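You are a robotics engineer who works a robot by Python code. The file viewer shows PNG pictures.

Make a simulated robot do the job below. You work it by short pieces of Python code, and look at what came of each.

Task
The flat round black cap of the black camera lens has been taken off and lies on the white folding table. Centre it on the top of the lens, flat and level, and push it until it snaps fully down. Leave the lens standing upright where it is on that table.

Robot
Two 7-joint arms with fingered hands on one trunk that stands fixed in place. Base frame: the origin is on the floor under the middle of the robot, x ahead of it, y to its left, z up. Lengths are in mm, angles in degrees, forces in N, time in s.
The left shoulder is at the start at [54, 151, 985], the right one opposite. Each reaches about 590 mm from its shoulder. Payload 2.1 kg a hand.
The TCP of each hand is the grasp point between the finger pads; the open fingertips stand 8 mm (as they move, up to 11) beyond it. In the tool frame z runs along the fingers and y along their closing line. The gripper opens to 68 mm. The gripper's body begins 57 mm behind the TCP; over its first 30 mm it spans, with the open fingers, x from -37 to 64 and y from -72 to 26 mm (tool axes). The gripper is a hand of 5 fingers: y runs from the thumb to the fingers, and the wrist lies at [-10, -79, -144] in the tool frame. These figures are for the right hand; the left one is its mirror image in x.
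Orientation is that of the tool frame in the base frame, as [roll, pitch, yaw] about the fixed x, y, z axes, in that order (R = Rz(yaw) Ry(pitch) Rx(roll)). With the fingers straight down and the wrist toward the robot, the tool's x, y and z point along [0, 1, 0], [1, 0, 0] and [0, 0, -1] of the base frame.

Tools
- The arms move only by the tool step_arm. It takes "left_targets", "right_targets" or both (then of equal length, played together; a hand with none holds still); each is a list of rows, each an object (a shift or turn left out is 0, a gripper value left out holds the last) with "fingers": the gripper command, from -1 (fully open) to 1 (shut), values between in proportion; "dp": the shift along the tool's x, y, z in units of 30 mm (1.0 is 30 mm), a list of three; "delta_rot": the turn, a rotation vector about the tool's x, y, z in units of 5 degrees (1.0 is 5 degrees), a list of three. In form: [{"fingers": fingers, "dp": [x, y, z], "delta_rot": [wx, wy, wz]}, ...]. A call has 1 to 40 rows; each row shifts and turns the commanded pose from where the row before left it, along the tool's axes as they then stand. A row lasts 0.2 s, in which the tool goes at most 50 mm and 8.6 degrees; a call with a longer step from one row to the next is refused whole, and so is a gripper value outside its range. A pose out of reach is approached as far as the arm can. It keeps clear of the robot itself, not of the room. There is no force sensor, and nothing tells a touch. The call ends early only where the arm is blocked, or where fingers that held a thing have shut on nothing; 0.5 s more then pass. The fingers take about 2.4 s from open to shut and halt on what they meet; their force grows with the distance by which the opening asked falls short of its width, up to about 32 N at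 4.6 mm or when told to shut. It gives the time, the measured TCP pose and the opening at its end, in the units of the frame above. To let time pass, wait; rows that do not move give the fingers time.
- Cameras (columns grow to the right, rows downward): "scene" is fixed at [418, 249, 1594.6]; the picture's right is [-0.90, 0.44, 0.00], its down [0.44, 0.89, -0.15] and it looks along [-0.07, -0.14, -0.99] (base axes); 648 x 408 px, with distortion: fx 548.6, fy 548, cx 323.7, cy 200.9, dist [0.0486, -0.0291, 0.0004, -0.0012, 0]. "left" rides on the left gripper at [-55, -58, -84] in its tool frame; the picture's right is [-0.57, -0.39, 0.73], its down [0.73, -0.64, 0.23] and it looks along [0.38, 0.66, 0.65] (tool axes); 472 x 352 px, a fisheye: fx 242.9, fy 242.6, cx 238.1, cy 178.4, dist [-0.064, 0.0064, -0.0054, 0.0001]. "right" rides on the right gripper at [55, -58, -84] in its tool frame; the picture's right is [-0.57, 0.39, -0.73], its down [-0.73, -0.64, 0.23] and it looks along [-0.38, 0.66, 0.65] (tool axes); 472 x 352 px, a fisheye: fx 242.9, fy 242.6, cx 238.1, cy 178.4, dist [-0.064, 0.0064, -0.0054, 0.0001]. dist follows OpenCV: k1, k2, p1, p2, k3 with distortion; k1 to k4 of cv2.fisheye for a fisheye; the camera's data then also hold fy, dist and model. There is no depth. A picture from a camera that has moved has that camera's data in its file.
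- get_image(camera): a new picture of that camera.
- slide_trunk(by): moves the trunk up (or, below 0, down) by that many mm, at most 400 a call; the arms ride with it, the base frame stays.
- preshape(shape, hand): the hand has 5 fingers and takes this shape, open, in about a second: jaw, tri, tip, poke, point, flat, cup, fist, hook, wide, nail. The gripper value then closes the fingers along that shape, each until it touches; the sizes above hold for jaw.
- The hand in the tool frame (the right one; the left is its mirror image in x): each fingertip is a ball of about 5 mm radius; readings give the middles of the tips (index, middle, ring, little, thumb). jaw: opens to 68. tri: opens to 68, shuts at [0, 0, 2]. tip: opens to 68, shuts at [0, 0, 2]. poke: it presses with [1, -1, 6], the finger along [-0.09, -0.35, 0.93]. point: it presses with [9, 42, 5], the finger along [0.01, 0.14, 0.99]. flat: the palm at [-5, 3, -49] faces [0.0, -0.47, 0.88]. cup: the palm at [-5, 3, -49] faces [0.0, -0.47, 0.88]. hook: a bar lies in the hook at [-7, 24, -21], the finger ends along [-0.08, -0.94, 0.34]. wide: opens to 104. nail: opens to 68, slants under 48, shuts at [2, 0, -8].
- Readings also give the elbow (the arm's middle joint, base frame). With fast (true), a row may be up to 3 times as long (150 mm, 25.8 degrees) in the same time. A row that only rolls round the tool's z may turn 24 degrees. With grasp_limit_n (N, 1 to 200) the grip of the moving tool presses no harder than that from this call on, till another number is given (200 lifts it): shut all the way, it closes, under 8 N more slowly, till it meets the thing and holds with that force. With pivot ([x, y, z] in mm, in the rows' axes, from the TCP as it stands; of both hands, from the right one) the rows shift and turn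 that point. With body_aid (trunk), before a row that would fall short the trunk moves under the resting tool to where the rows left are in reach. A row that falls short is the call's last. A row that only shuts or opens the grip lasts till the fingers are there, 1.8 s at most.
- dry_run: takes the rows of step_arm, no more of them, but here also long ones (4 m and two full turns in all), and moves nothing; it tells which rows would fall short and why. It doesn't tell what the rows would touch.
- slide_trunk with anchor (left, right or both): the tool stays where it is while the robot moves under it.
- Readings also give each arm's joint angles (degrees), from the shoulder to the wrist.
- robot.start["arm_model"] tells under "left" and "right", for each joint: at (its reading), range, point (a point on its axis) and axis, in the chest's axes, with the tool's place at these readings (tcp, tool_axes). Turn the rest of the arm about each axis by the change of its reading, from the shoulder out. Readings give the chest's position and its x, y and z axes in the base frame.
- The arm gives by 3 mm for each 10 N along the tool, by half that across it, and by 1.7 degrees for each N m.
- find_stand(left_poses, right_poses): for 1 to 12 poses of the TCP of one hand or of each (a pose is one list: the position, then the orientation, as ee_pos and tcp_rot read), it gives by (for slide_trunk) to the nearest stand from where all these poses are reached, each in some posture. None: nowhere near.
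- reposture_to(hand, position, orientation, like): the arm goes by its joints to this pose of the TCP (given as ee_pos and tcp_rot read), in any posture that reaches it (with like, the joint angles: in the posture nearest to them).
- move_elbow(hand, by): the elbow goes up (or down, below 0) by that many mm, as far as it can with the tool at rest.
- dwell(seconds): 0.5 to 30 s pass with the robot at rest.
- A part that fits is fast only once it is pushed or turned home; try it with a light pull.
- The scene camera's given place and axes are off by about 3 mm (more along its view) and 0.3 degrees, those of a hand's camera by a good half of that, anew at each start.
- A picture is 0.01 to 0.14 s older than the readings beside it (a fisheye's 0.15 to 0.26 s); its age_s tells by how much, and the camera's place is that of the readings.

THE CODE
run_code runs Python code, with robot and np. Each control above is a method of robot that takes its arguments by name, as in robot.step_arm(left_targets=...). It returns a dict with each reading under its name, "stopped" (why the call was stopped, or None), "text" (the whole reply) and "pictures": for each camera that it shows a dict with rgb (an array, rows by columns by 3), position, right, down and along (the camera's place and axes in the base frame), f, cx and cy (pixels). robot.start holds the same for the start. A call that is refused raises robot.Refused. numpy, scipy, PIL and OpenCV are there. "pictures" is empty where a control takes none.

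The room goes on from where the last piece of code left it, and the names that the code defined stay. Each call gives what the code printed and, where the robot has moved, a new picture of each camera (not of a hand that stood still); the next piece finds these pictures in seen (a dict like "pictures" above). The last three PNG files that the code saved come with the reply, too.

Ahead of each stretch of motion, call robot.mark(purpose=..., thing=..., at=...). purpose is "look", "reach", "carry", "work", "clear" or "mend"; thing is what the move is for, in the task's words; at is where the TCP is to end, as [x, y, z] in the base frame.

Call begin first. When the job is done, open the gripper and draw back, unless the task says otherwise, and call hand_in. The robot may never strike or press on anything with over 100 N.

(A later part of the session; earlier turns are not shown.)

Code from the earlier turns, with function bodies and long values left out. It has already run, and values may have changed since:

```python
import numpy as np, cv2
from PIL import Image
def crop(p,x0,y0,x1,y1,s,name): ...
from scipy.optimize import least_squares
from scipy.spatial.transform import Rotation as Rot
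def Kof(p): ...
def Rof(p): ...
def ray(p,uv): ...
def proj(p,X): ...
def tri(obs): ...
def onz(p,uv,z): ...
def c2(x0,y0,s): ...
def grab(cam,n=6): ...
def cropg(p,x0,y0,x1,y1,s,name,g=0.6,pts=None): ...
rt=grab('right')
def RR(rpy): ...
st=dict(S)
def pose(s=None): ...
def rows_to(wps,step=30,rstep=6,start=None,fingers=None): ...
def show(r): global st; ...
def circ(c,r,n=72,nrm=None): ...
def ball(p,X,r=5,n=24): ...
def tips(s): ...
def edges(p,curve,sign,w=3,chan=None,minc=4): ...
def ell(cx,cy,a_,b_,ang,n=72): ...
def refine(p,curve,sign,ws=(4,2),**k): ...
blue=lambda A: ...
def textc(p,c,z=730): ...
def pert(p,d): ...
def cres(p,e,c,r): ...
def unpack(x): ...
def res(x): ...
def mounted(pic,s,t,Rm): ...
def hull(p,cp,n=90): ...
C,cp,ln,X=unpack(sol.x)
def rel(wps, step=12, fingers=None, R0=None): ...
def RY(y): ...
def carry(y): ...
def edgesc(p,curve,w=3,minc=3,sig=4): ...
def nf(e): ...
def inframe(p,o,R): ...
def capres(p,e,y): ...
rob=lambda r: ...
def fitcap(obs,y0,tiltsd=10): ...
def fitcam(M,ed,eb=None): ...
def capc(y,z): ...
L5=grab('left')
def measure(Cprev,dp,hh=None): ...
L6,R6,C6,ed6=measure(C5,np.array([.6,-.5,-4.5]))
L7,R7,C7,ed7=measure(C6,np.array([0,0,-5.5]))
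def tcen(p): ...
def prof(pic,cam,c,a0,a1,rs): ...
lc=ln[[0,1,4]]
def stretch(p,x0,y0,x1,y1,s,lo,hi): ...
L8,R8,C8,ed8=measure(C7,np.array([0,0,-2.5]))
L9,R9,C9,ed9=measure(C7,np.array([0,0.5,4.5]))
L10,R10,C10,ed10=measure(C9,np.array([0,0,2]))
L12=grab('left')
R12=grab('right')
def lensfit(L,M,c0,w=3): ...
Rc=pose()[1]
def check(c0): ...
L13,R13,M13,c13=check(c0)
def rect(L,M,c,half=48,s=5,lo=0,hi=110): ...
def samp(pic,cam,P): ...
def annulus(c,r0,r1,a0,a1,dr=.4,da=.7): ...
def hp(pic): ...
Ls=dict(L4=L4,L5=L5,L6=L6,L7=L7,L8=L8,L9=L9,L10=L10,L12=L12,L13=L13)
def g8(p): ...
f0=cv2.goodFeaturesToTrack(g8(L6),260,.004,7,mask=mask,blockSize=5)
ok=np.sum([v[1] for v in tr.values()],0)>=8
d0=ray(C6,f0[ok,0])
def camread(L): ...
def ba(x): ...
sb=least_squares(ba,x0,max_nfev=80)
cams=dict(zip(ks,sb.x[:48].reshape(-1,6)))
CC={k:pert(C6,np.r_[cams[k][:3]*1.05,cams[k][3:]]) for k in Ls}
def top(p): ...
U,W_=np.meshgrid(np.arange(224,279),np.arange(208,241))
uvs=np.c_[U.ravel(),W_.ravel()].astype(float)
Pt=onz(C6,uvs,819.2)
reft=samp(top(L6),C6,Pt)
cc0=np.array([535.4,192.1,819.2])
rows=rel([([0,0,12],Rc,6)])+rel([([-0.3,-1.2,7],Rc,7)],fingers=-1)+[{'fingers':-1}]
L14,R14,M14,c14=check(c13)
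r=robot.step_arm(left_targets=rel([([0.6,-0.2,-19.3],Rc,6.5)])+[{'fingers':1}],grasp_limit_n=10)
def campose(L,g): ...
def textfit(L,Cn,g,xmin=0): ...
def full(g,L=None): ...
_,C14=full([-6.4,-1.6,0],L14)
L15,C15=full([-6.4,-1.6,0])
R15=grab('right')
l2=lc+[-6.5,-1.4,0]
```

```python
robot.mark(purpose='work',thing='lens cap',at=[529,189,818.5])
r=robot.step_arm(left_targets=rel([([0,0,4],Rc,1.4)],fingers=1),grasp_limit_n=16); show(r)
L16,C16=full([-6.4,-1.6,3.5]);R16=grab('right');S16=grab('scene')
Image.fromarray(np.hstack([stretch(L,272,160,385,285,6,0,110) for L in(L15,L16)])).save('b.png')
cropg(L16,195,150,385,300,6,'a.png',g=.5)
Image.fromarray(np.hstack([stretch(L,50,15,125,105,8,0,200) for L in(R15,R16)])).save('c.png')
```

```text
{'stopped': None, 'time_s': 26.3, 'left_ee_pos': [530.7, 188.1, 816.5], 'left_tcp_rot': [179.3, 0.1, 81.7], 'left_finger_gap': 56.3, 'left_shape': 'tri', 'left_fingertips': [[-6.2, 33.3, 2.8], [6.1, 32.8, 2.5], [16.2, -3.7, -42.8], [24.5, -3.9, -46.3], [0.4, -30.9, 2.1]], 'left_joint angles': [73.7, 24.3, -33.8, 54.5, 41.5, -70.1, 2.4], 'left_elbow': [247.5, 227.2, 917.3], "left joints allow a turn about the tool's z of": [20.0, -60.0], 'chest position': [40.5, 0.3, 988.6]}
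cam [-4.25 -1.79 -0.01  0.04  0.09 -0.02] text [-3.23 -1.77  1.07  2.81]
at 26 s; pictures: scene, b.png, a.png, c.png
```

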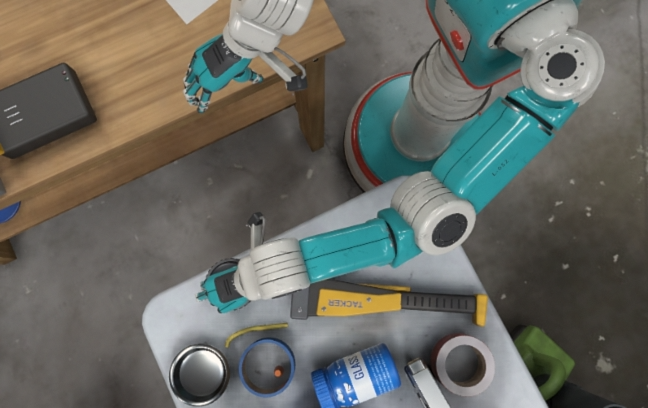

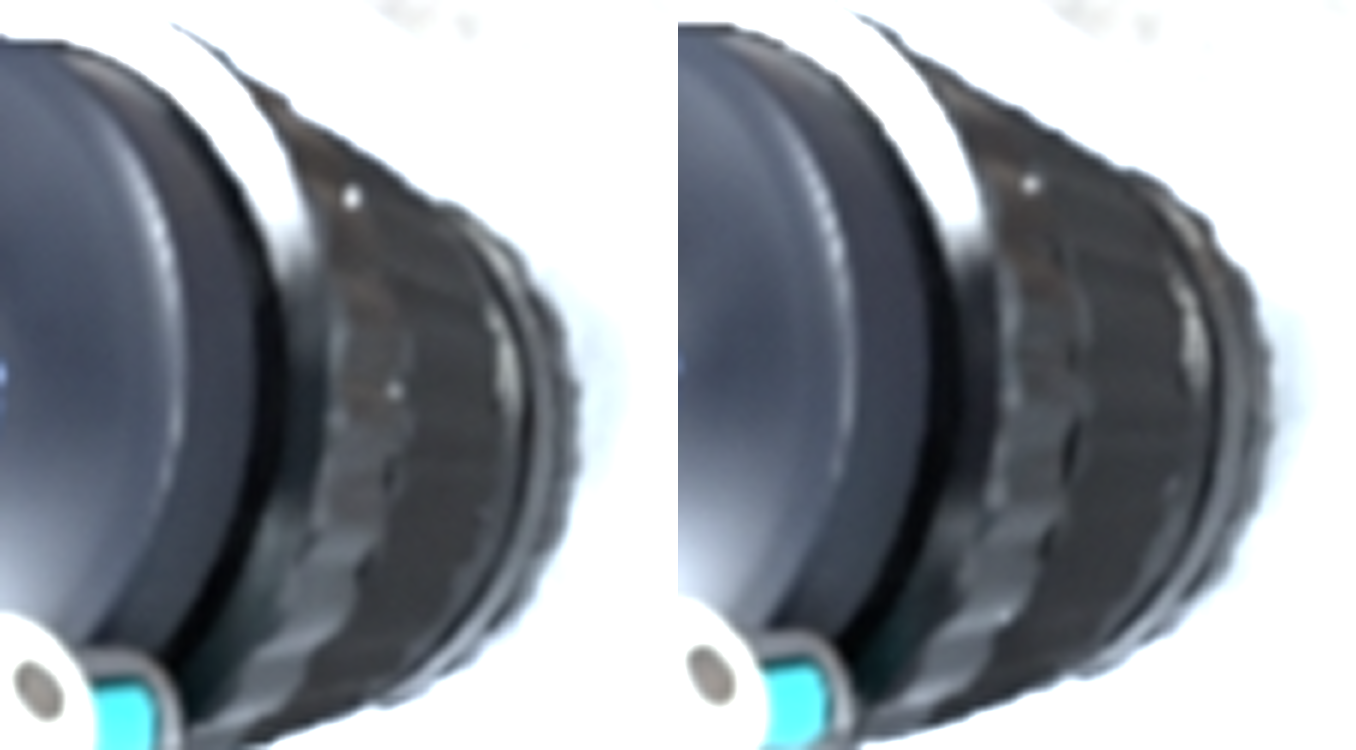

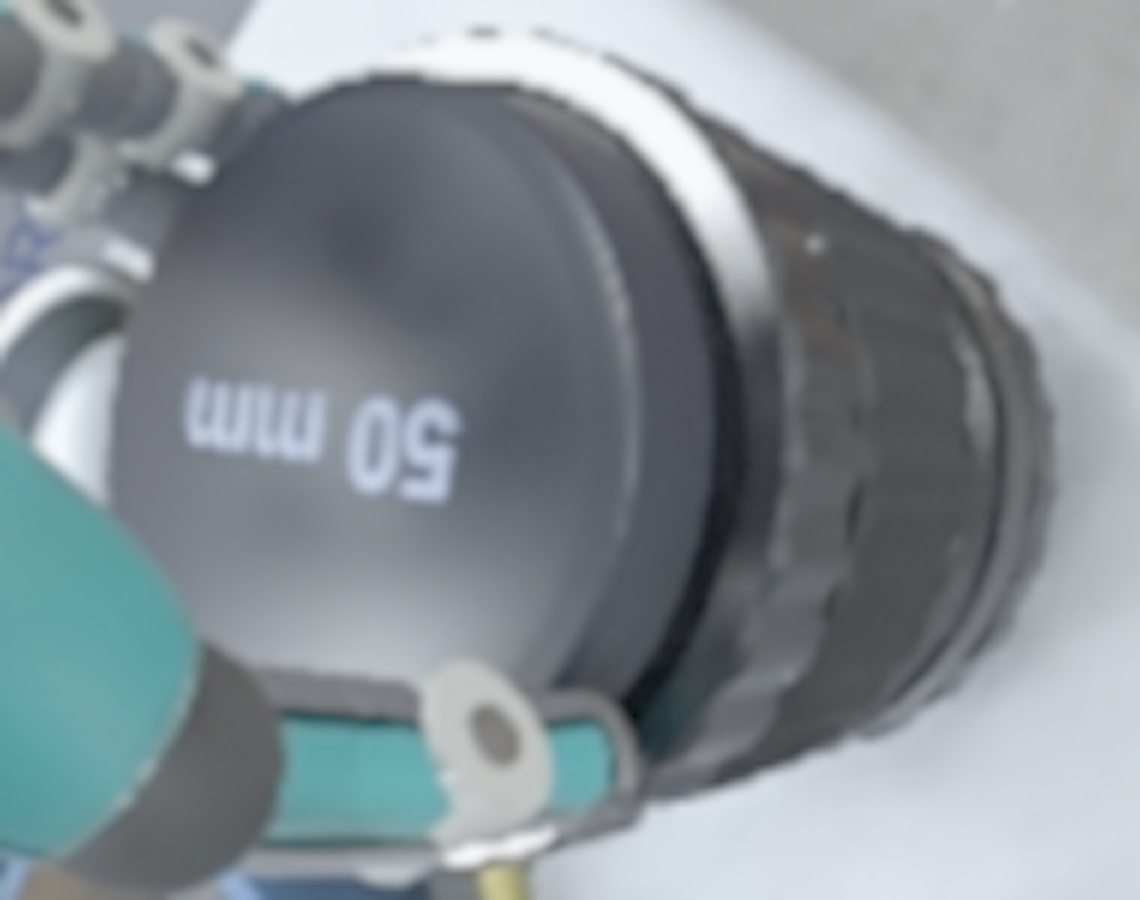

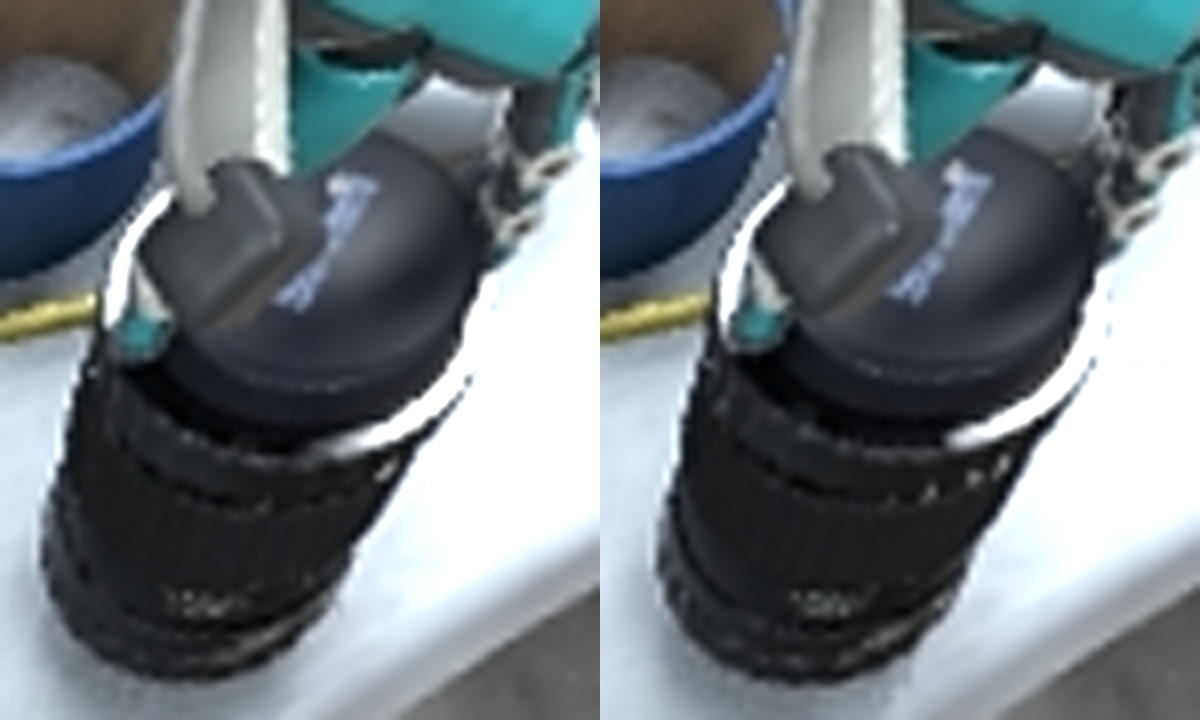

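```python
print([L['age_s'] for L in (L5,L6,L7,L8,L9,L10,L12,L13,L15,L16)])
robot.mark(purpose='work',thing='lens cap',at=[529,189,811])
r=robot.step_arm(left_targets=rel([([0,0,-4],Rc,2),([0.3,0.5,-12],Rc,2)],fingers=1)+[{'fingers':1}],grasp_limit_n=24); show(r)
L17,C17=full([-6.4,-1.6,0]);R17=grab('right');S17=grab('scene')
Image.fromarray(np.hstack([stretch(L,272,160,335,285,7,0,60) for L in(L7,L15,L17)])).save('b.png')
cropg(L17,195,150,385,300,6,'a.png',g=.5)
Image.fromarray(np.hstack([stretch(L,50,15,125,105,6,0,160) for L in(R7,R15,R17)])).save('c.png')
```

```text
[0.177, 0.192, 0.173, 0.188, 0.202, 0.173, 0.203, 0.172, 0.195, 0.203]
{'stopped': None, 'time_s': 28.0, 'left_ee_pos': [530.7, 188.8, 813.2], 'left_tcp_rot': [178.9, -0.1, 81.8], 'left_finger_gap': 54.2, 'left_shape': 'tri', 'left_fingertips': [[-7.1, 32.3, 2.7], [6.1, 32.8, 2.5], [16.2, -3.7, -42.8], [24.5, -3.9, -46.3], [0.4, -30.9, 2.1]], 'left_joint angles': [73.3, 23.9, -33.7, 53.2, 41.4, -68.5, 1.7], 'left_elbow': [244.5, 224.2, 917.7], "left joints allow a turn about the tool's z of": [20.0, -60.0], 'chest position': [37.7, 0.3, 987.4]}
cam [-4.99 -2.79 -3.58  0.01 -0.35 -0.  ] text [-4.37 -3.88  0.92  2.49]
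at 28 s; pictures: scene, left, b.png, a.png, c.png
```

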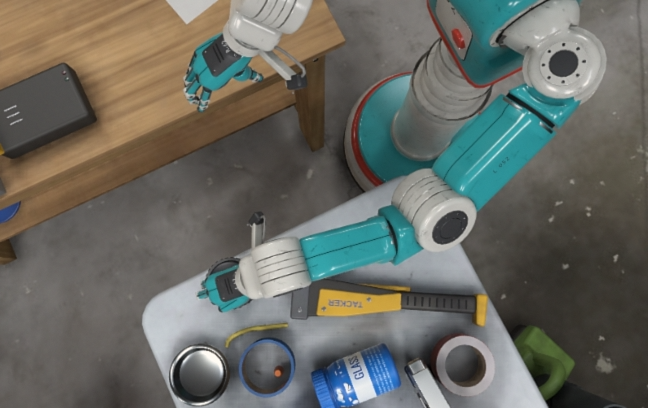

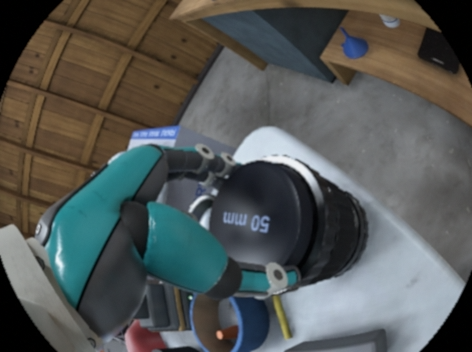

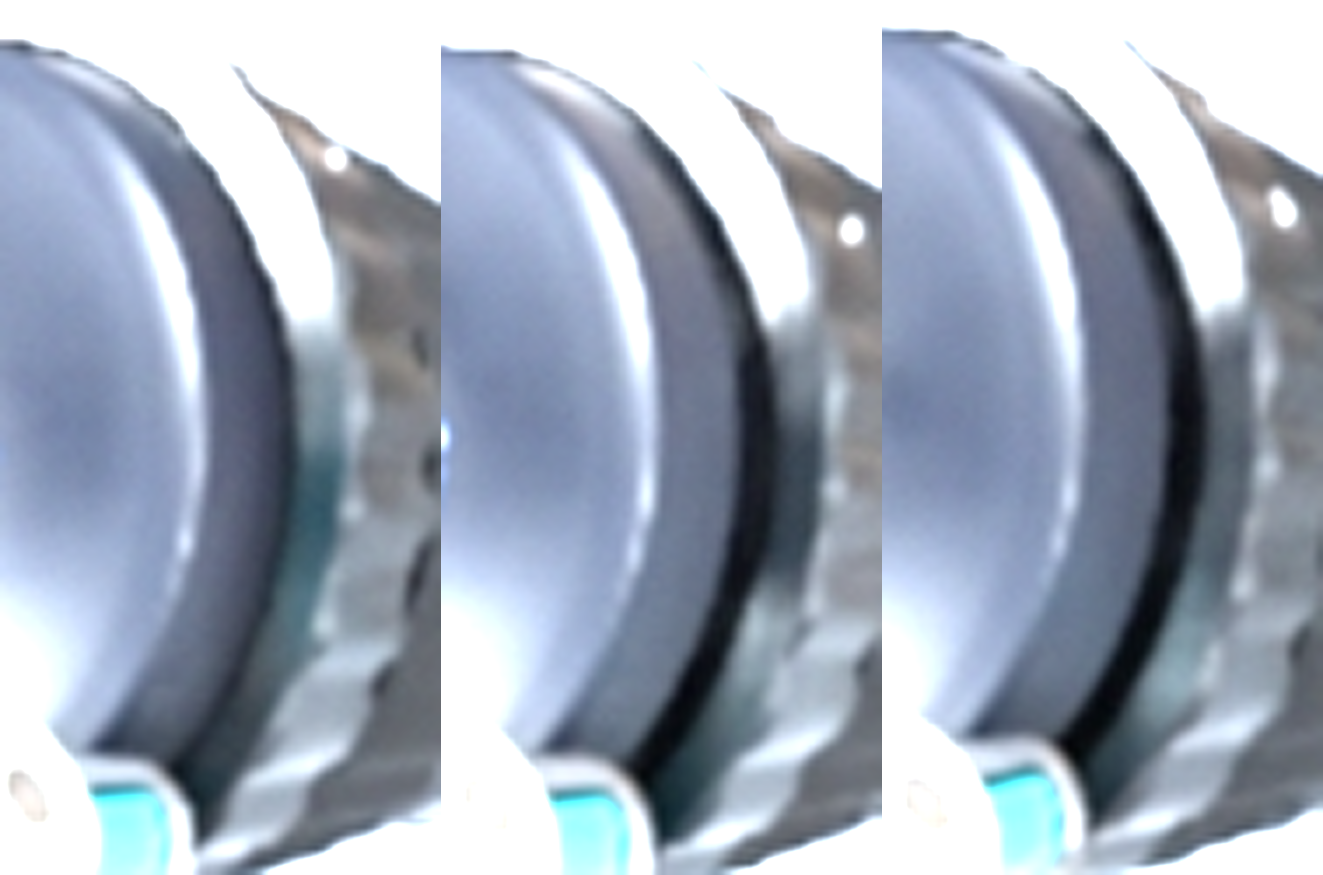

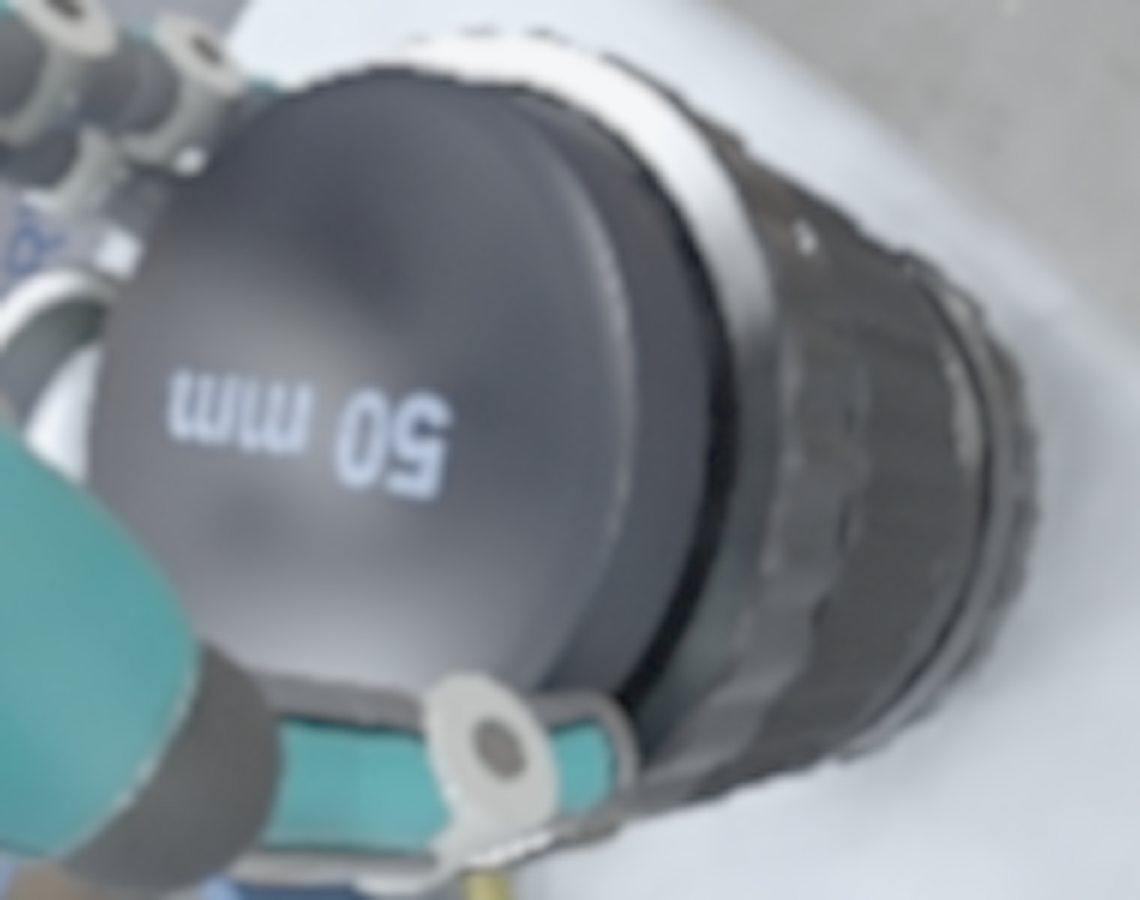

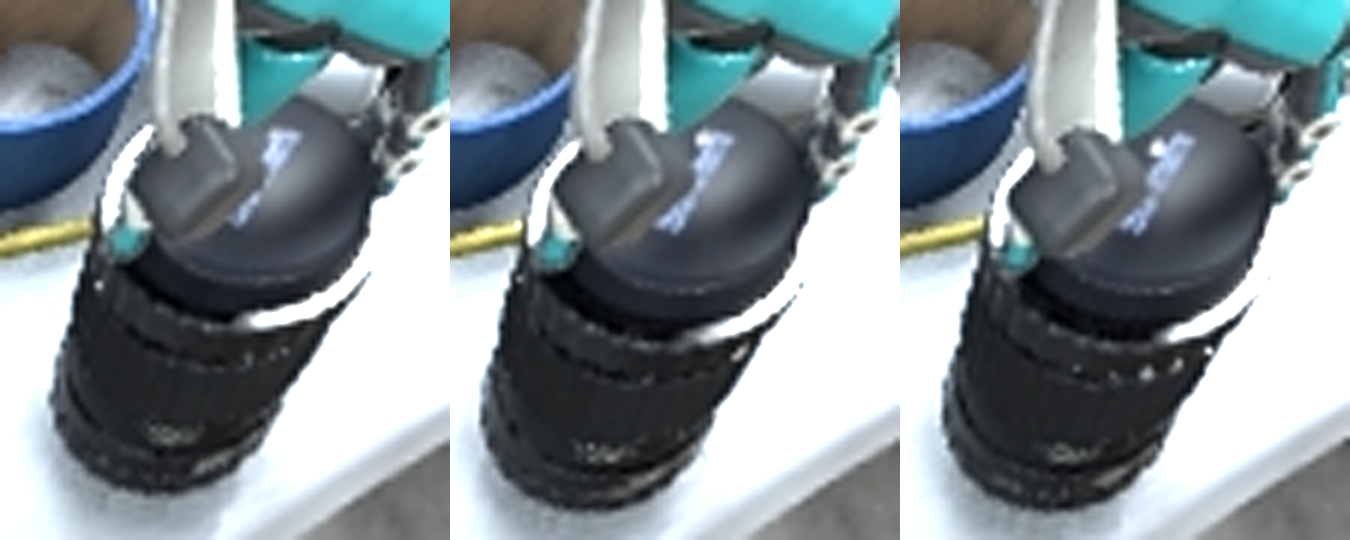

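```python
robot.mark(purpose='work',thing='lens cap',at=[530,188,824])
rows=rel([([0.6,-1.8,7.5],Rc,4)])+[{'fingers':-1}]+rel([([0,0,20],Rc,10)])+[{'fingers':1}]
r=robot.step_arm(left_targets=rows); show(r)
L18,R18,M18,c18=check(c14+[1.5,-2,0]);S18=grab('scene')
print('lens - tcp',c18-pose()[0])
C18,x18=campose(L18,camread(L18)-camread(L6)-[0,0,1]);print(x18)
cropg(L18,205,150,395,320,6,'a.png',g=.5)
Image.fromarray(np.hstack([stretch(L,50,15,125,105,6,0,160) for L in(R12,R17,R18)])).save('c.png')
```

```text
{'stopped': None, 'time_s': 33.5, 'left_ee_pos': [530.2, 186.9, 834.6], 'left_tcp_rot': [179.2, 0.1, 81.8], 'left_finger_gap': 0.1, 'left_shape': 'tri', 'left_fingertips': [[-5.0, 0.9, 2.0], [5.7, 1.4, 2.9], [16.3, -4.0, -37.2], [23.8, -4.9, -40.3], [-0.5, -2.4, 2.1]], 'left_joint angles': [76.1, 24.1, -33.5, 54.6, 41.6, -72.7, 2.4], 'left_elbow': [249.5, 226.4, 926.2], "left joints allow a turn about the tool's z of": [20.0, -60.0], 'chest position': [39.2, 0.2, 986.9]}
lens [531.94 187.33 806.94] 5.164844374324228 69 tcp rep [530.29 188.35 834.82]
lens - tcp [  1.74   0.43 -27.66]
[-4.27 -2.91 17.48  0.03  0.01 -0.01]
at 33 s; pictures: scene, left, a.png, c.png
```

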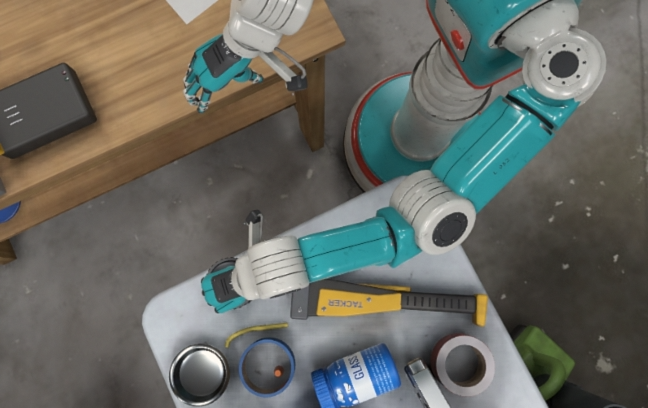

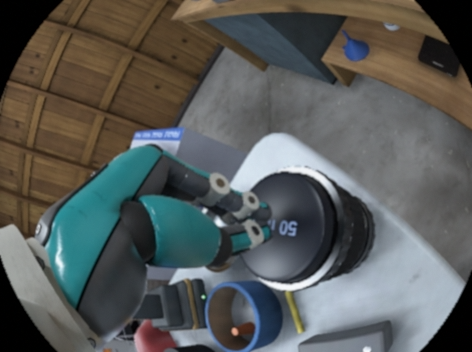

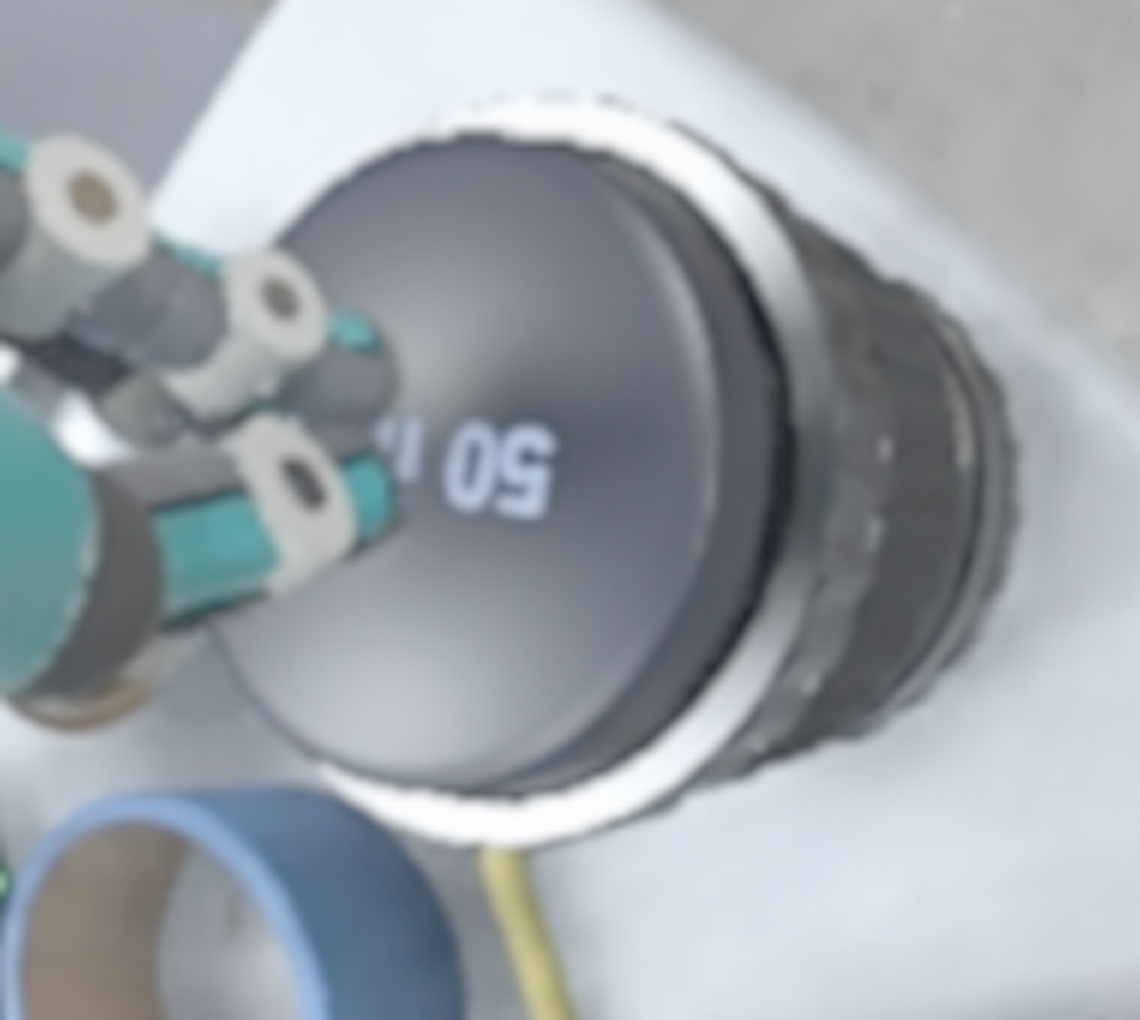

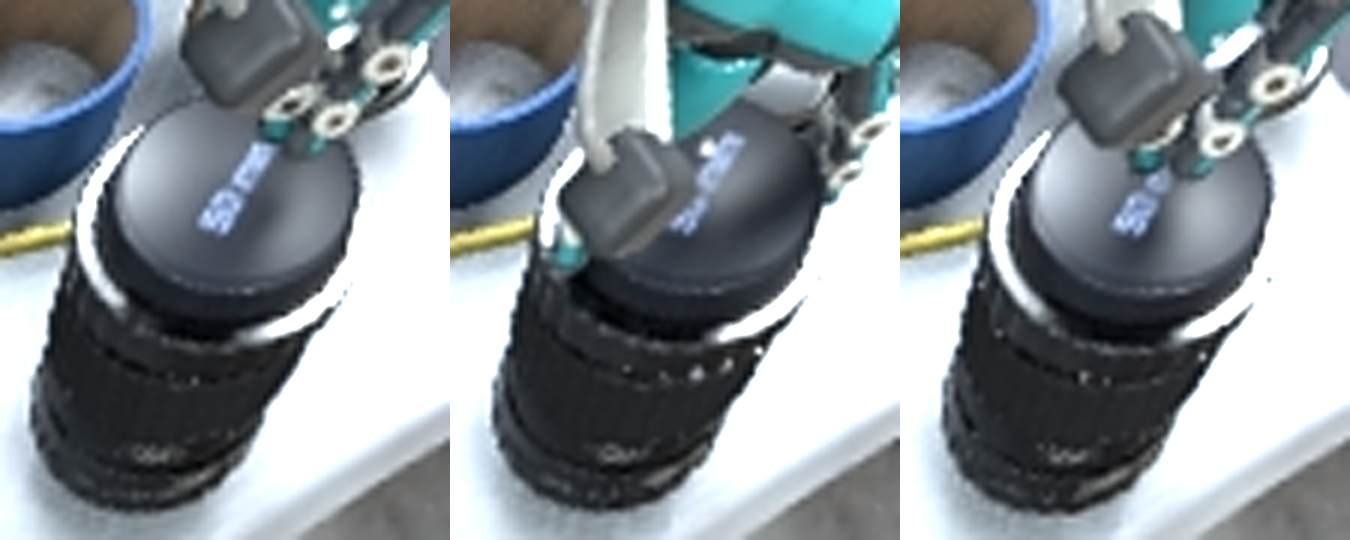

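```python
r=robot.step_arm(left_targets=rel([([1.5,0.3,-7],Rc,4),([1.5,0.8,-25],Rc,3.1)])+[{'dp':[0,0,0]}]); show(r)
L19,R19,M19,c19=check(c18);S19=grab('scene')
C19,x19=campose(L19,camread(L19)-camread(L6)-[0,0,1]);print(x19)
cropg(L19,195,150,385,320,6,'a.png',g=.5)
Image.fromarray(np.hstack([stretch(L,285,160,348,285,7,0,60) for L in(L13,L18,L19)])).save('b.png')
Image.fromarray(np.hstack([stretch(L,50,15,125,105,6,0,160) for L in(R7,R18,R19)])).save('c.png')
```

```text
{'stopped': None, 'time_s': 35.8, 'left_ee_pos': [532.2, 183.4, 818.8], 'left_tcp_rot': [178.8, 0.2, 81.7], 'left_finger_gap': 0.1, 'left_shape': 'tri', 'left_fingertips': [[-2.3, -11.4, -4.6], [7.2, -9.1, -4.2], [16.2, -3.9, -43.4], [23.9, -3.8, -46.2], [1.2, 13.9, -6.6]], 'left_joint angles': [74.9, 22.9, -33.5, 51.1, 41.2, -68.8, 1.0], 'left_elbow': [250.3, 221.1, 918.4], "left joints allow a turn about the tool's z of": [20.0, -60.0], 'chest position': [36.9, -1.2, 986.9]}
lens [524.87 188.26 806.15] 8.173782437197215 49 tcp rep [531.12 185.41 819.14]
[-3.18 -5.11  2.24 -0.07 -0.39 -0.08]
at 36 s; pictures: scene, left, a.png, b.png, c.png
```

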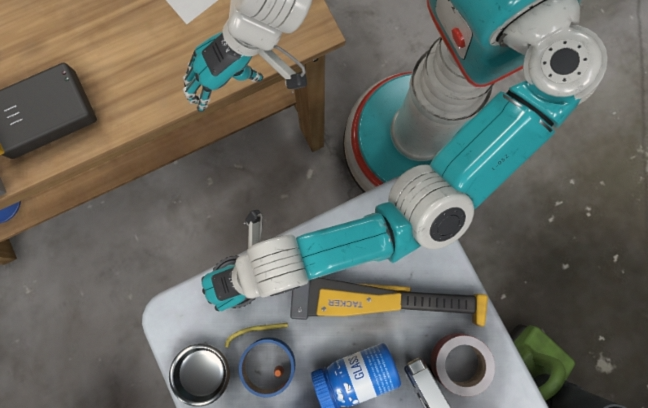

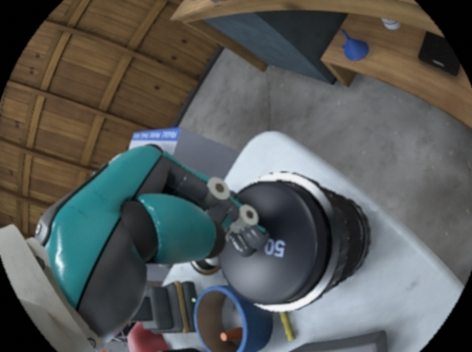

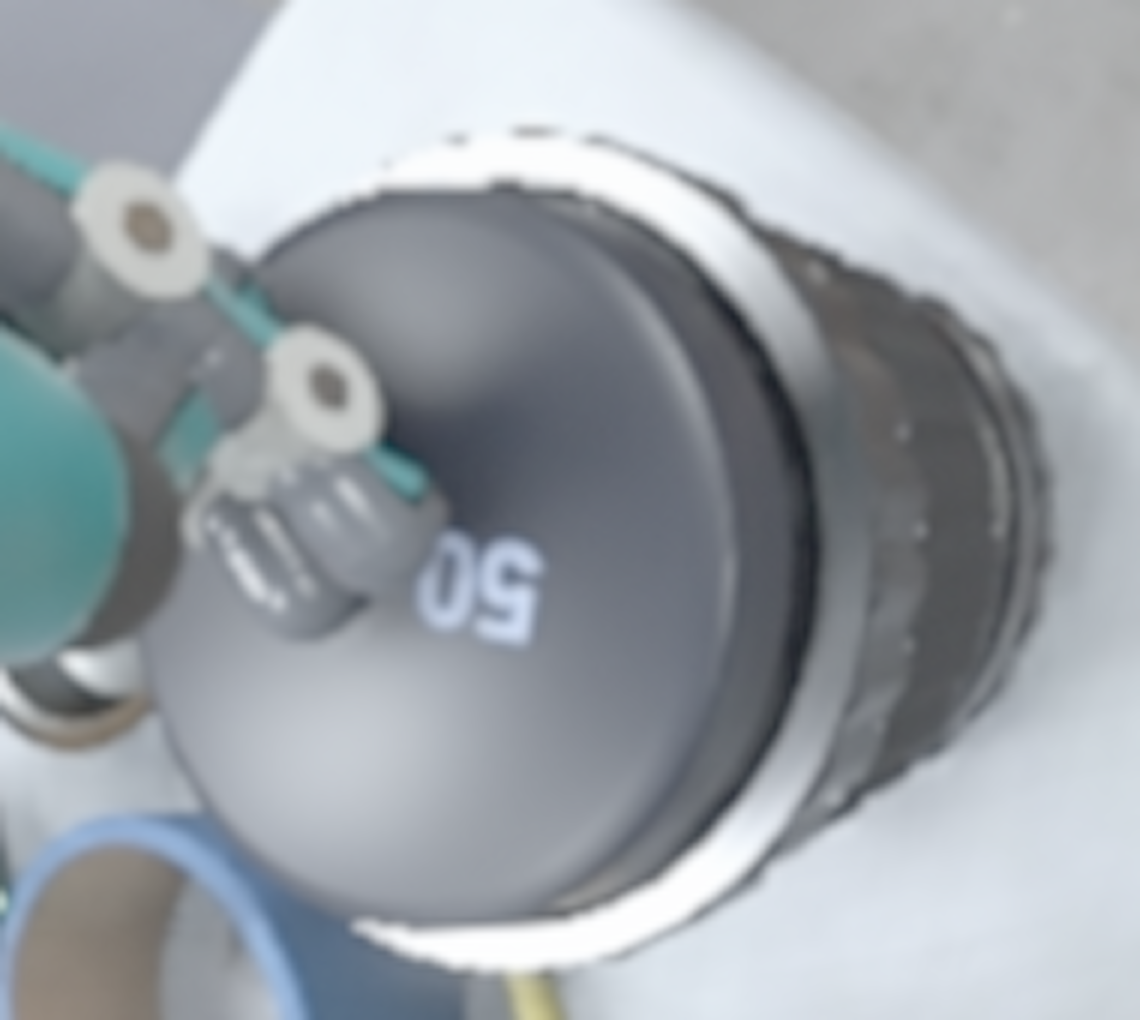

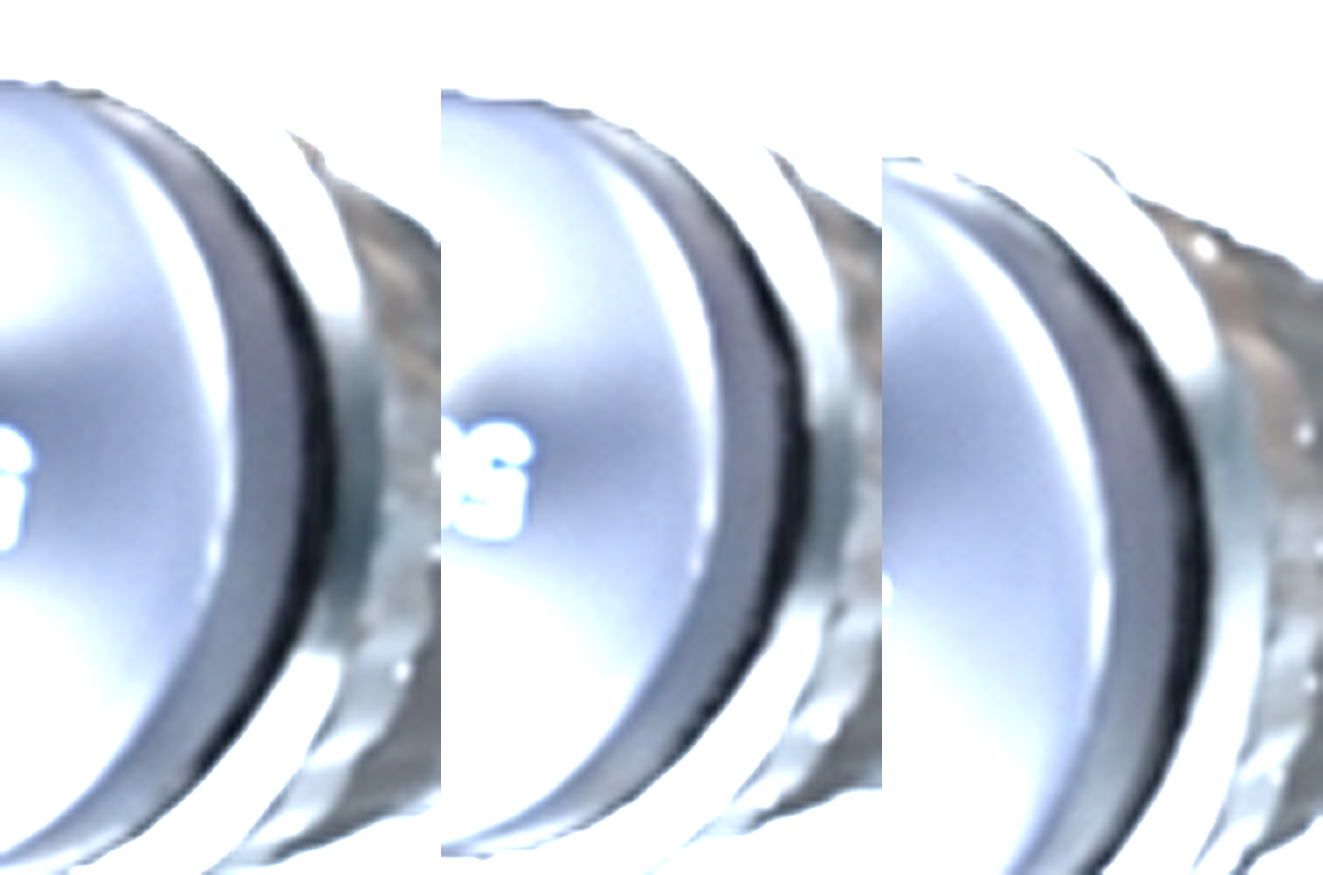

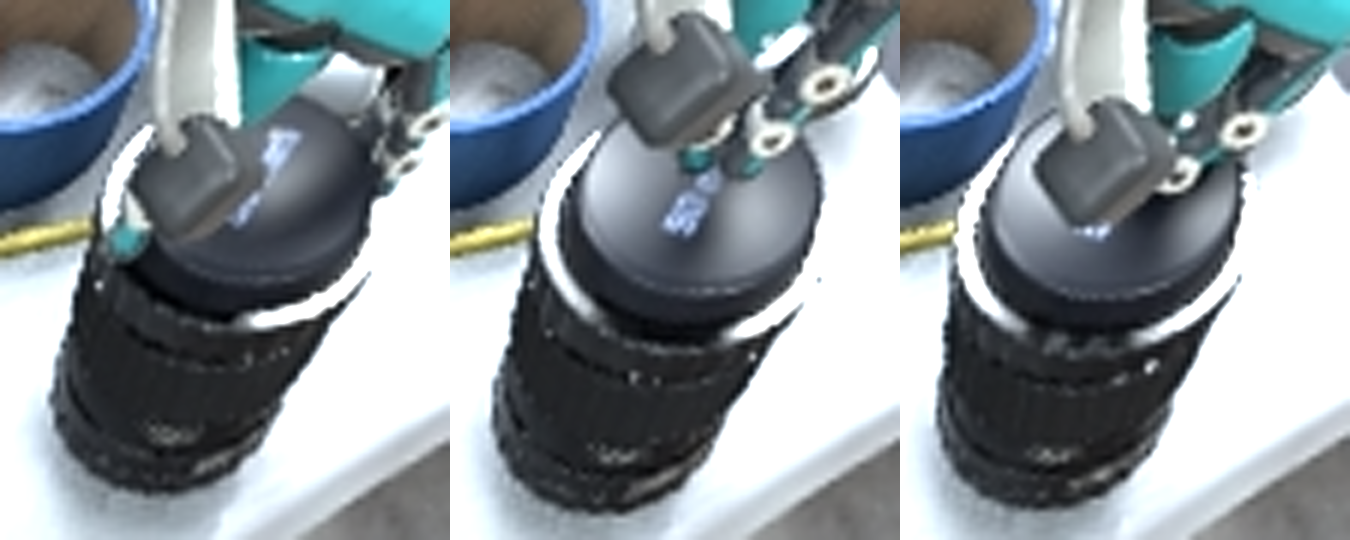

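```python
robot.mark(purpose='clear',thing='lens cap',at=[531,188,843])
r=robot.step_arm(left_targets=rel([([0,0,20],Rc,1.7),([0,0,33],Rc,4.5)])); show(r)
L20,R20,M20,c20=check(c18);S20=grab('scene')
cropg(L20,215,150,405,320,6,'a.png',g=.5)
Image.fromarray(np.hstack([stretch(L,50,15,125,105,6,0,160) for L in(rt,R18,R20)])).save('c.png')
```

```text
{'stopped': None, 'time_s': 39.3, 'left_ee_pos': [531.7, 189.0, 843.5], 'left_tcp_rot': [179.2, 0.1, 81.8], 'left_finger_gap': 0.1, 'left_shape': 'tri', 'left_fingertips': [[-6.0, -2.0, 2.0], [6.5, -3.3, -0.9], [16.7, -4.3, -40.7], [24.5, -5.8, -44.0], [0.6, 7.7, -3.2]], 'left_joint angles': [77.6, 23.7, -33.0, 53.6, 41.5, -73.7, 1.8], 'left_elbow': [249.7, 225.0, 930.1], "left joints allow a turn about the tool's z of": [20.0, -60.0], 'chest position': [39.0, 0.1, 988.5]}
lens [532.07 189.03 808.1 ] 2.011601342153996 69 tcp rep [531.29 188.95 842.52]
at 39 s; pictures: scene, left, a.png, c.png
```

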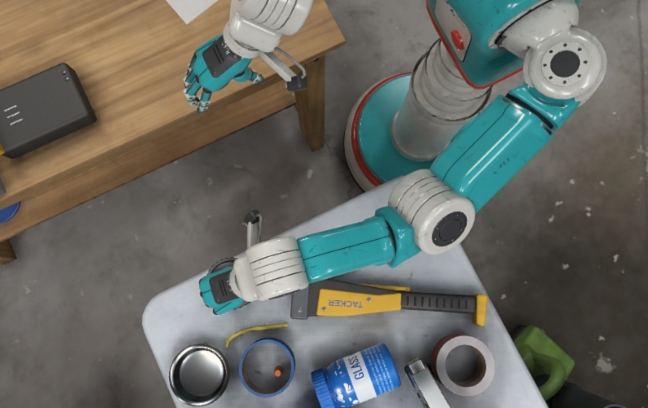

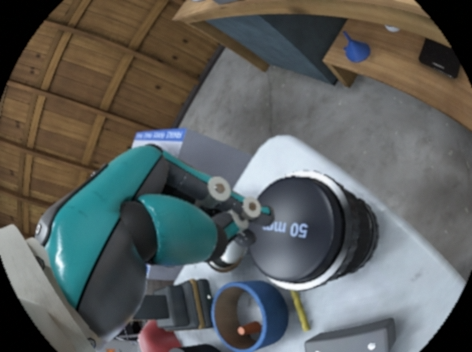

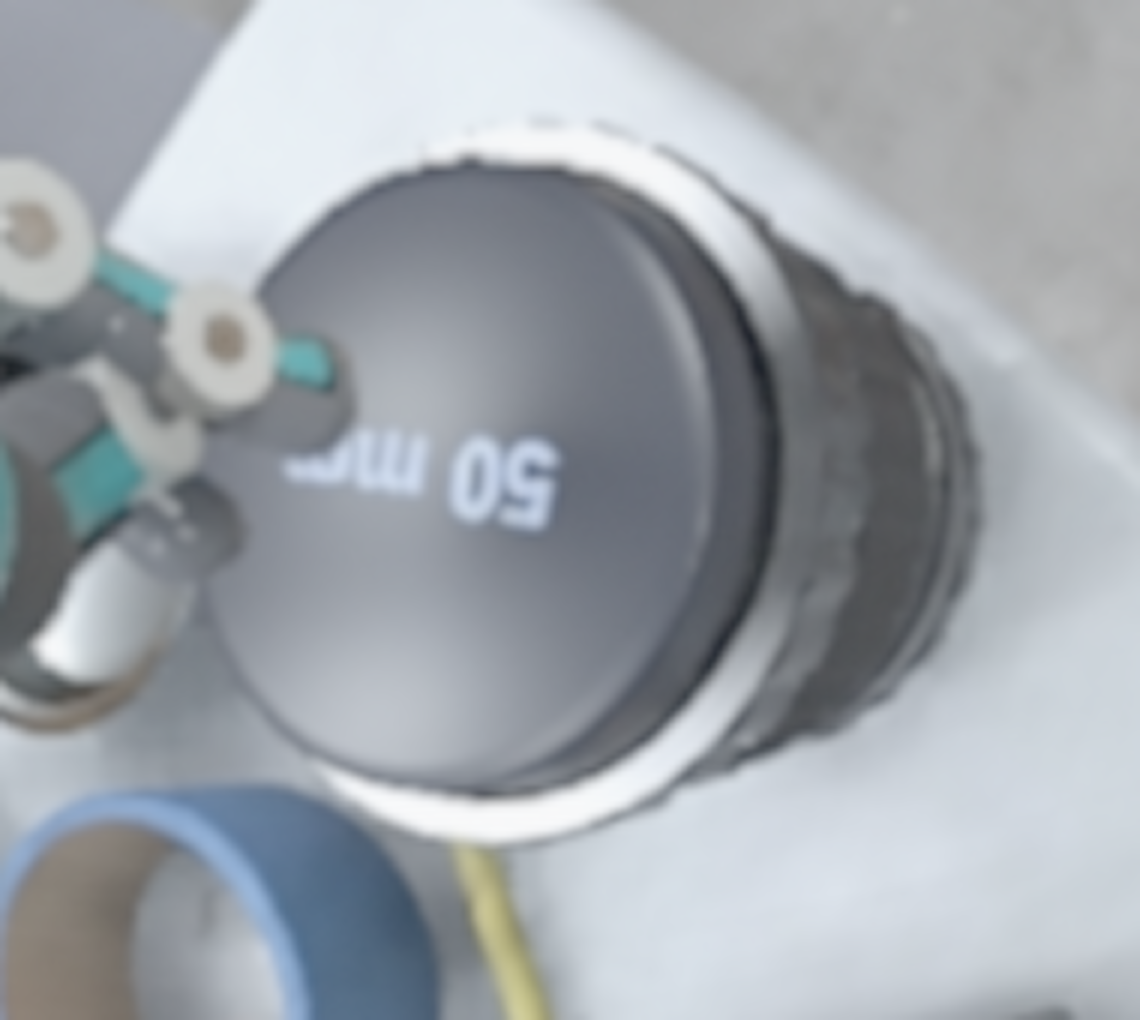

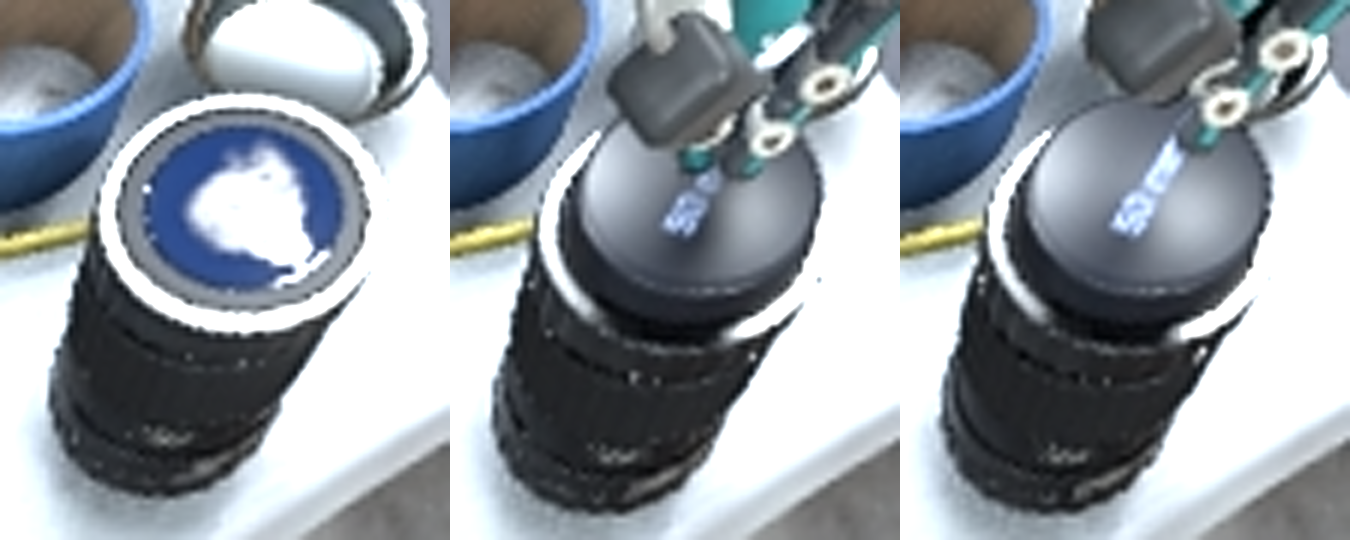

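```python
robot.mark(purpose='clear',thing='lens cap',at=[440,215,915])
r=robot.step_arm(left_targets=rel([([-10,3,25],Rc,15),([-92,26,72],Rc,25)],fingers=-1)); show(r)
S21=grab('scene');R21=grab('right');L21=grab('left');L21['st']=dict(st)
cc=np.array([531,188.5,808.])
e=refine(S21,proj(C['sc'],circ(cc,32)),1,ws=(2.5,2))
s=least_squares(lambda c:rob(cres(C['sc'],e,np.r_[c[:2],808],c[2])),[531,188.5,32]);print('lens now',s.x,'start',lc)
cropg(S21,195,245,275,325,11,'a.png',g=.6)
cropg(R21,45,10,135,110,9,'b.png',g=.6)
u,v=proj(L21,[531,188,780])[0].astype(int);cropg(L21,max(u-70,0),max(v-70,0),u+70,v+70,6,'c.png',g=.55)
```

```text
{'stopped': None, 'time_s': 41.6, 'left_ee_pos': [439.8, 216.1, 914.2], 'left_tcp_rot': [179.2, 0.1, 81.8], 'left_finger_gap': 62.5, 'left_shape': 'tri', 'left_fingertips': [[-5.1, 35.5, 3.5], [5.6, 38.1, 2.1], [16.0, -4.4, -37.3], [23.9, -5.1, -40.5], [0.3, -38.9, 1.2]], 'left_joint angles': [70.7, 43.0, -24.8, 94.5, 53.0, -97.7, 15.6], 'left_elbow': [209.5, 292.7, 927.2], "left joints allow a turn about the tool's z of": [70.0, -120.0], 'chest position': [38.6, 0.5, 988.5]}
lens now [530.96 188.69  32.19] start [535.34 192.12 808.07]
at 42 s; pictures: scene, left, a.png, b.png, c.png
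```

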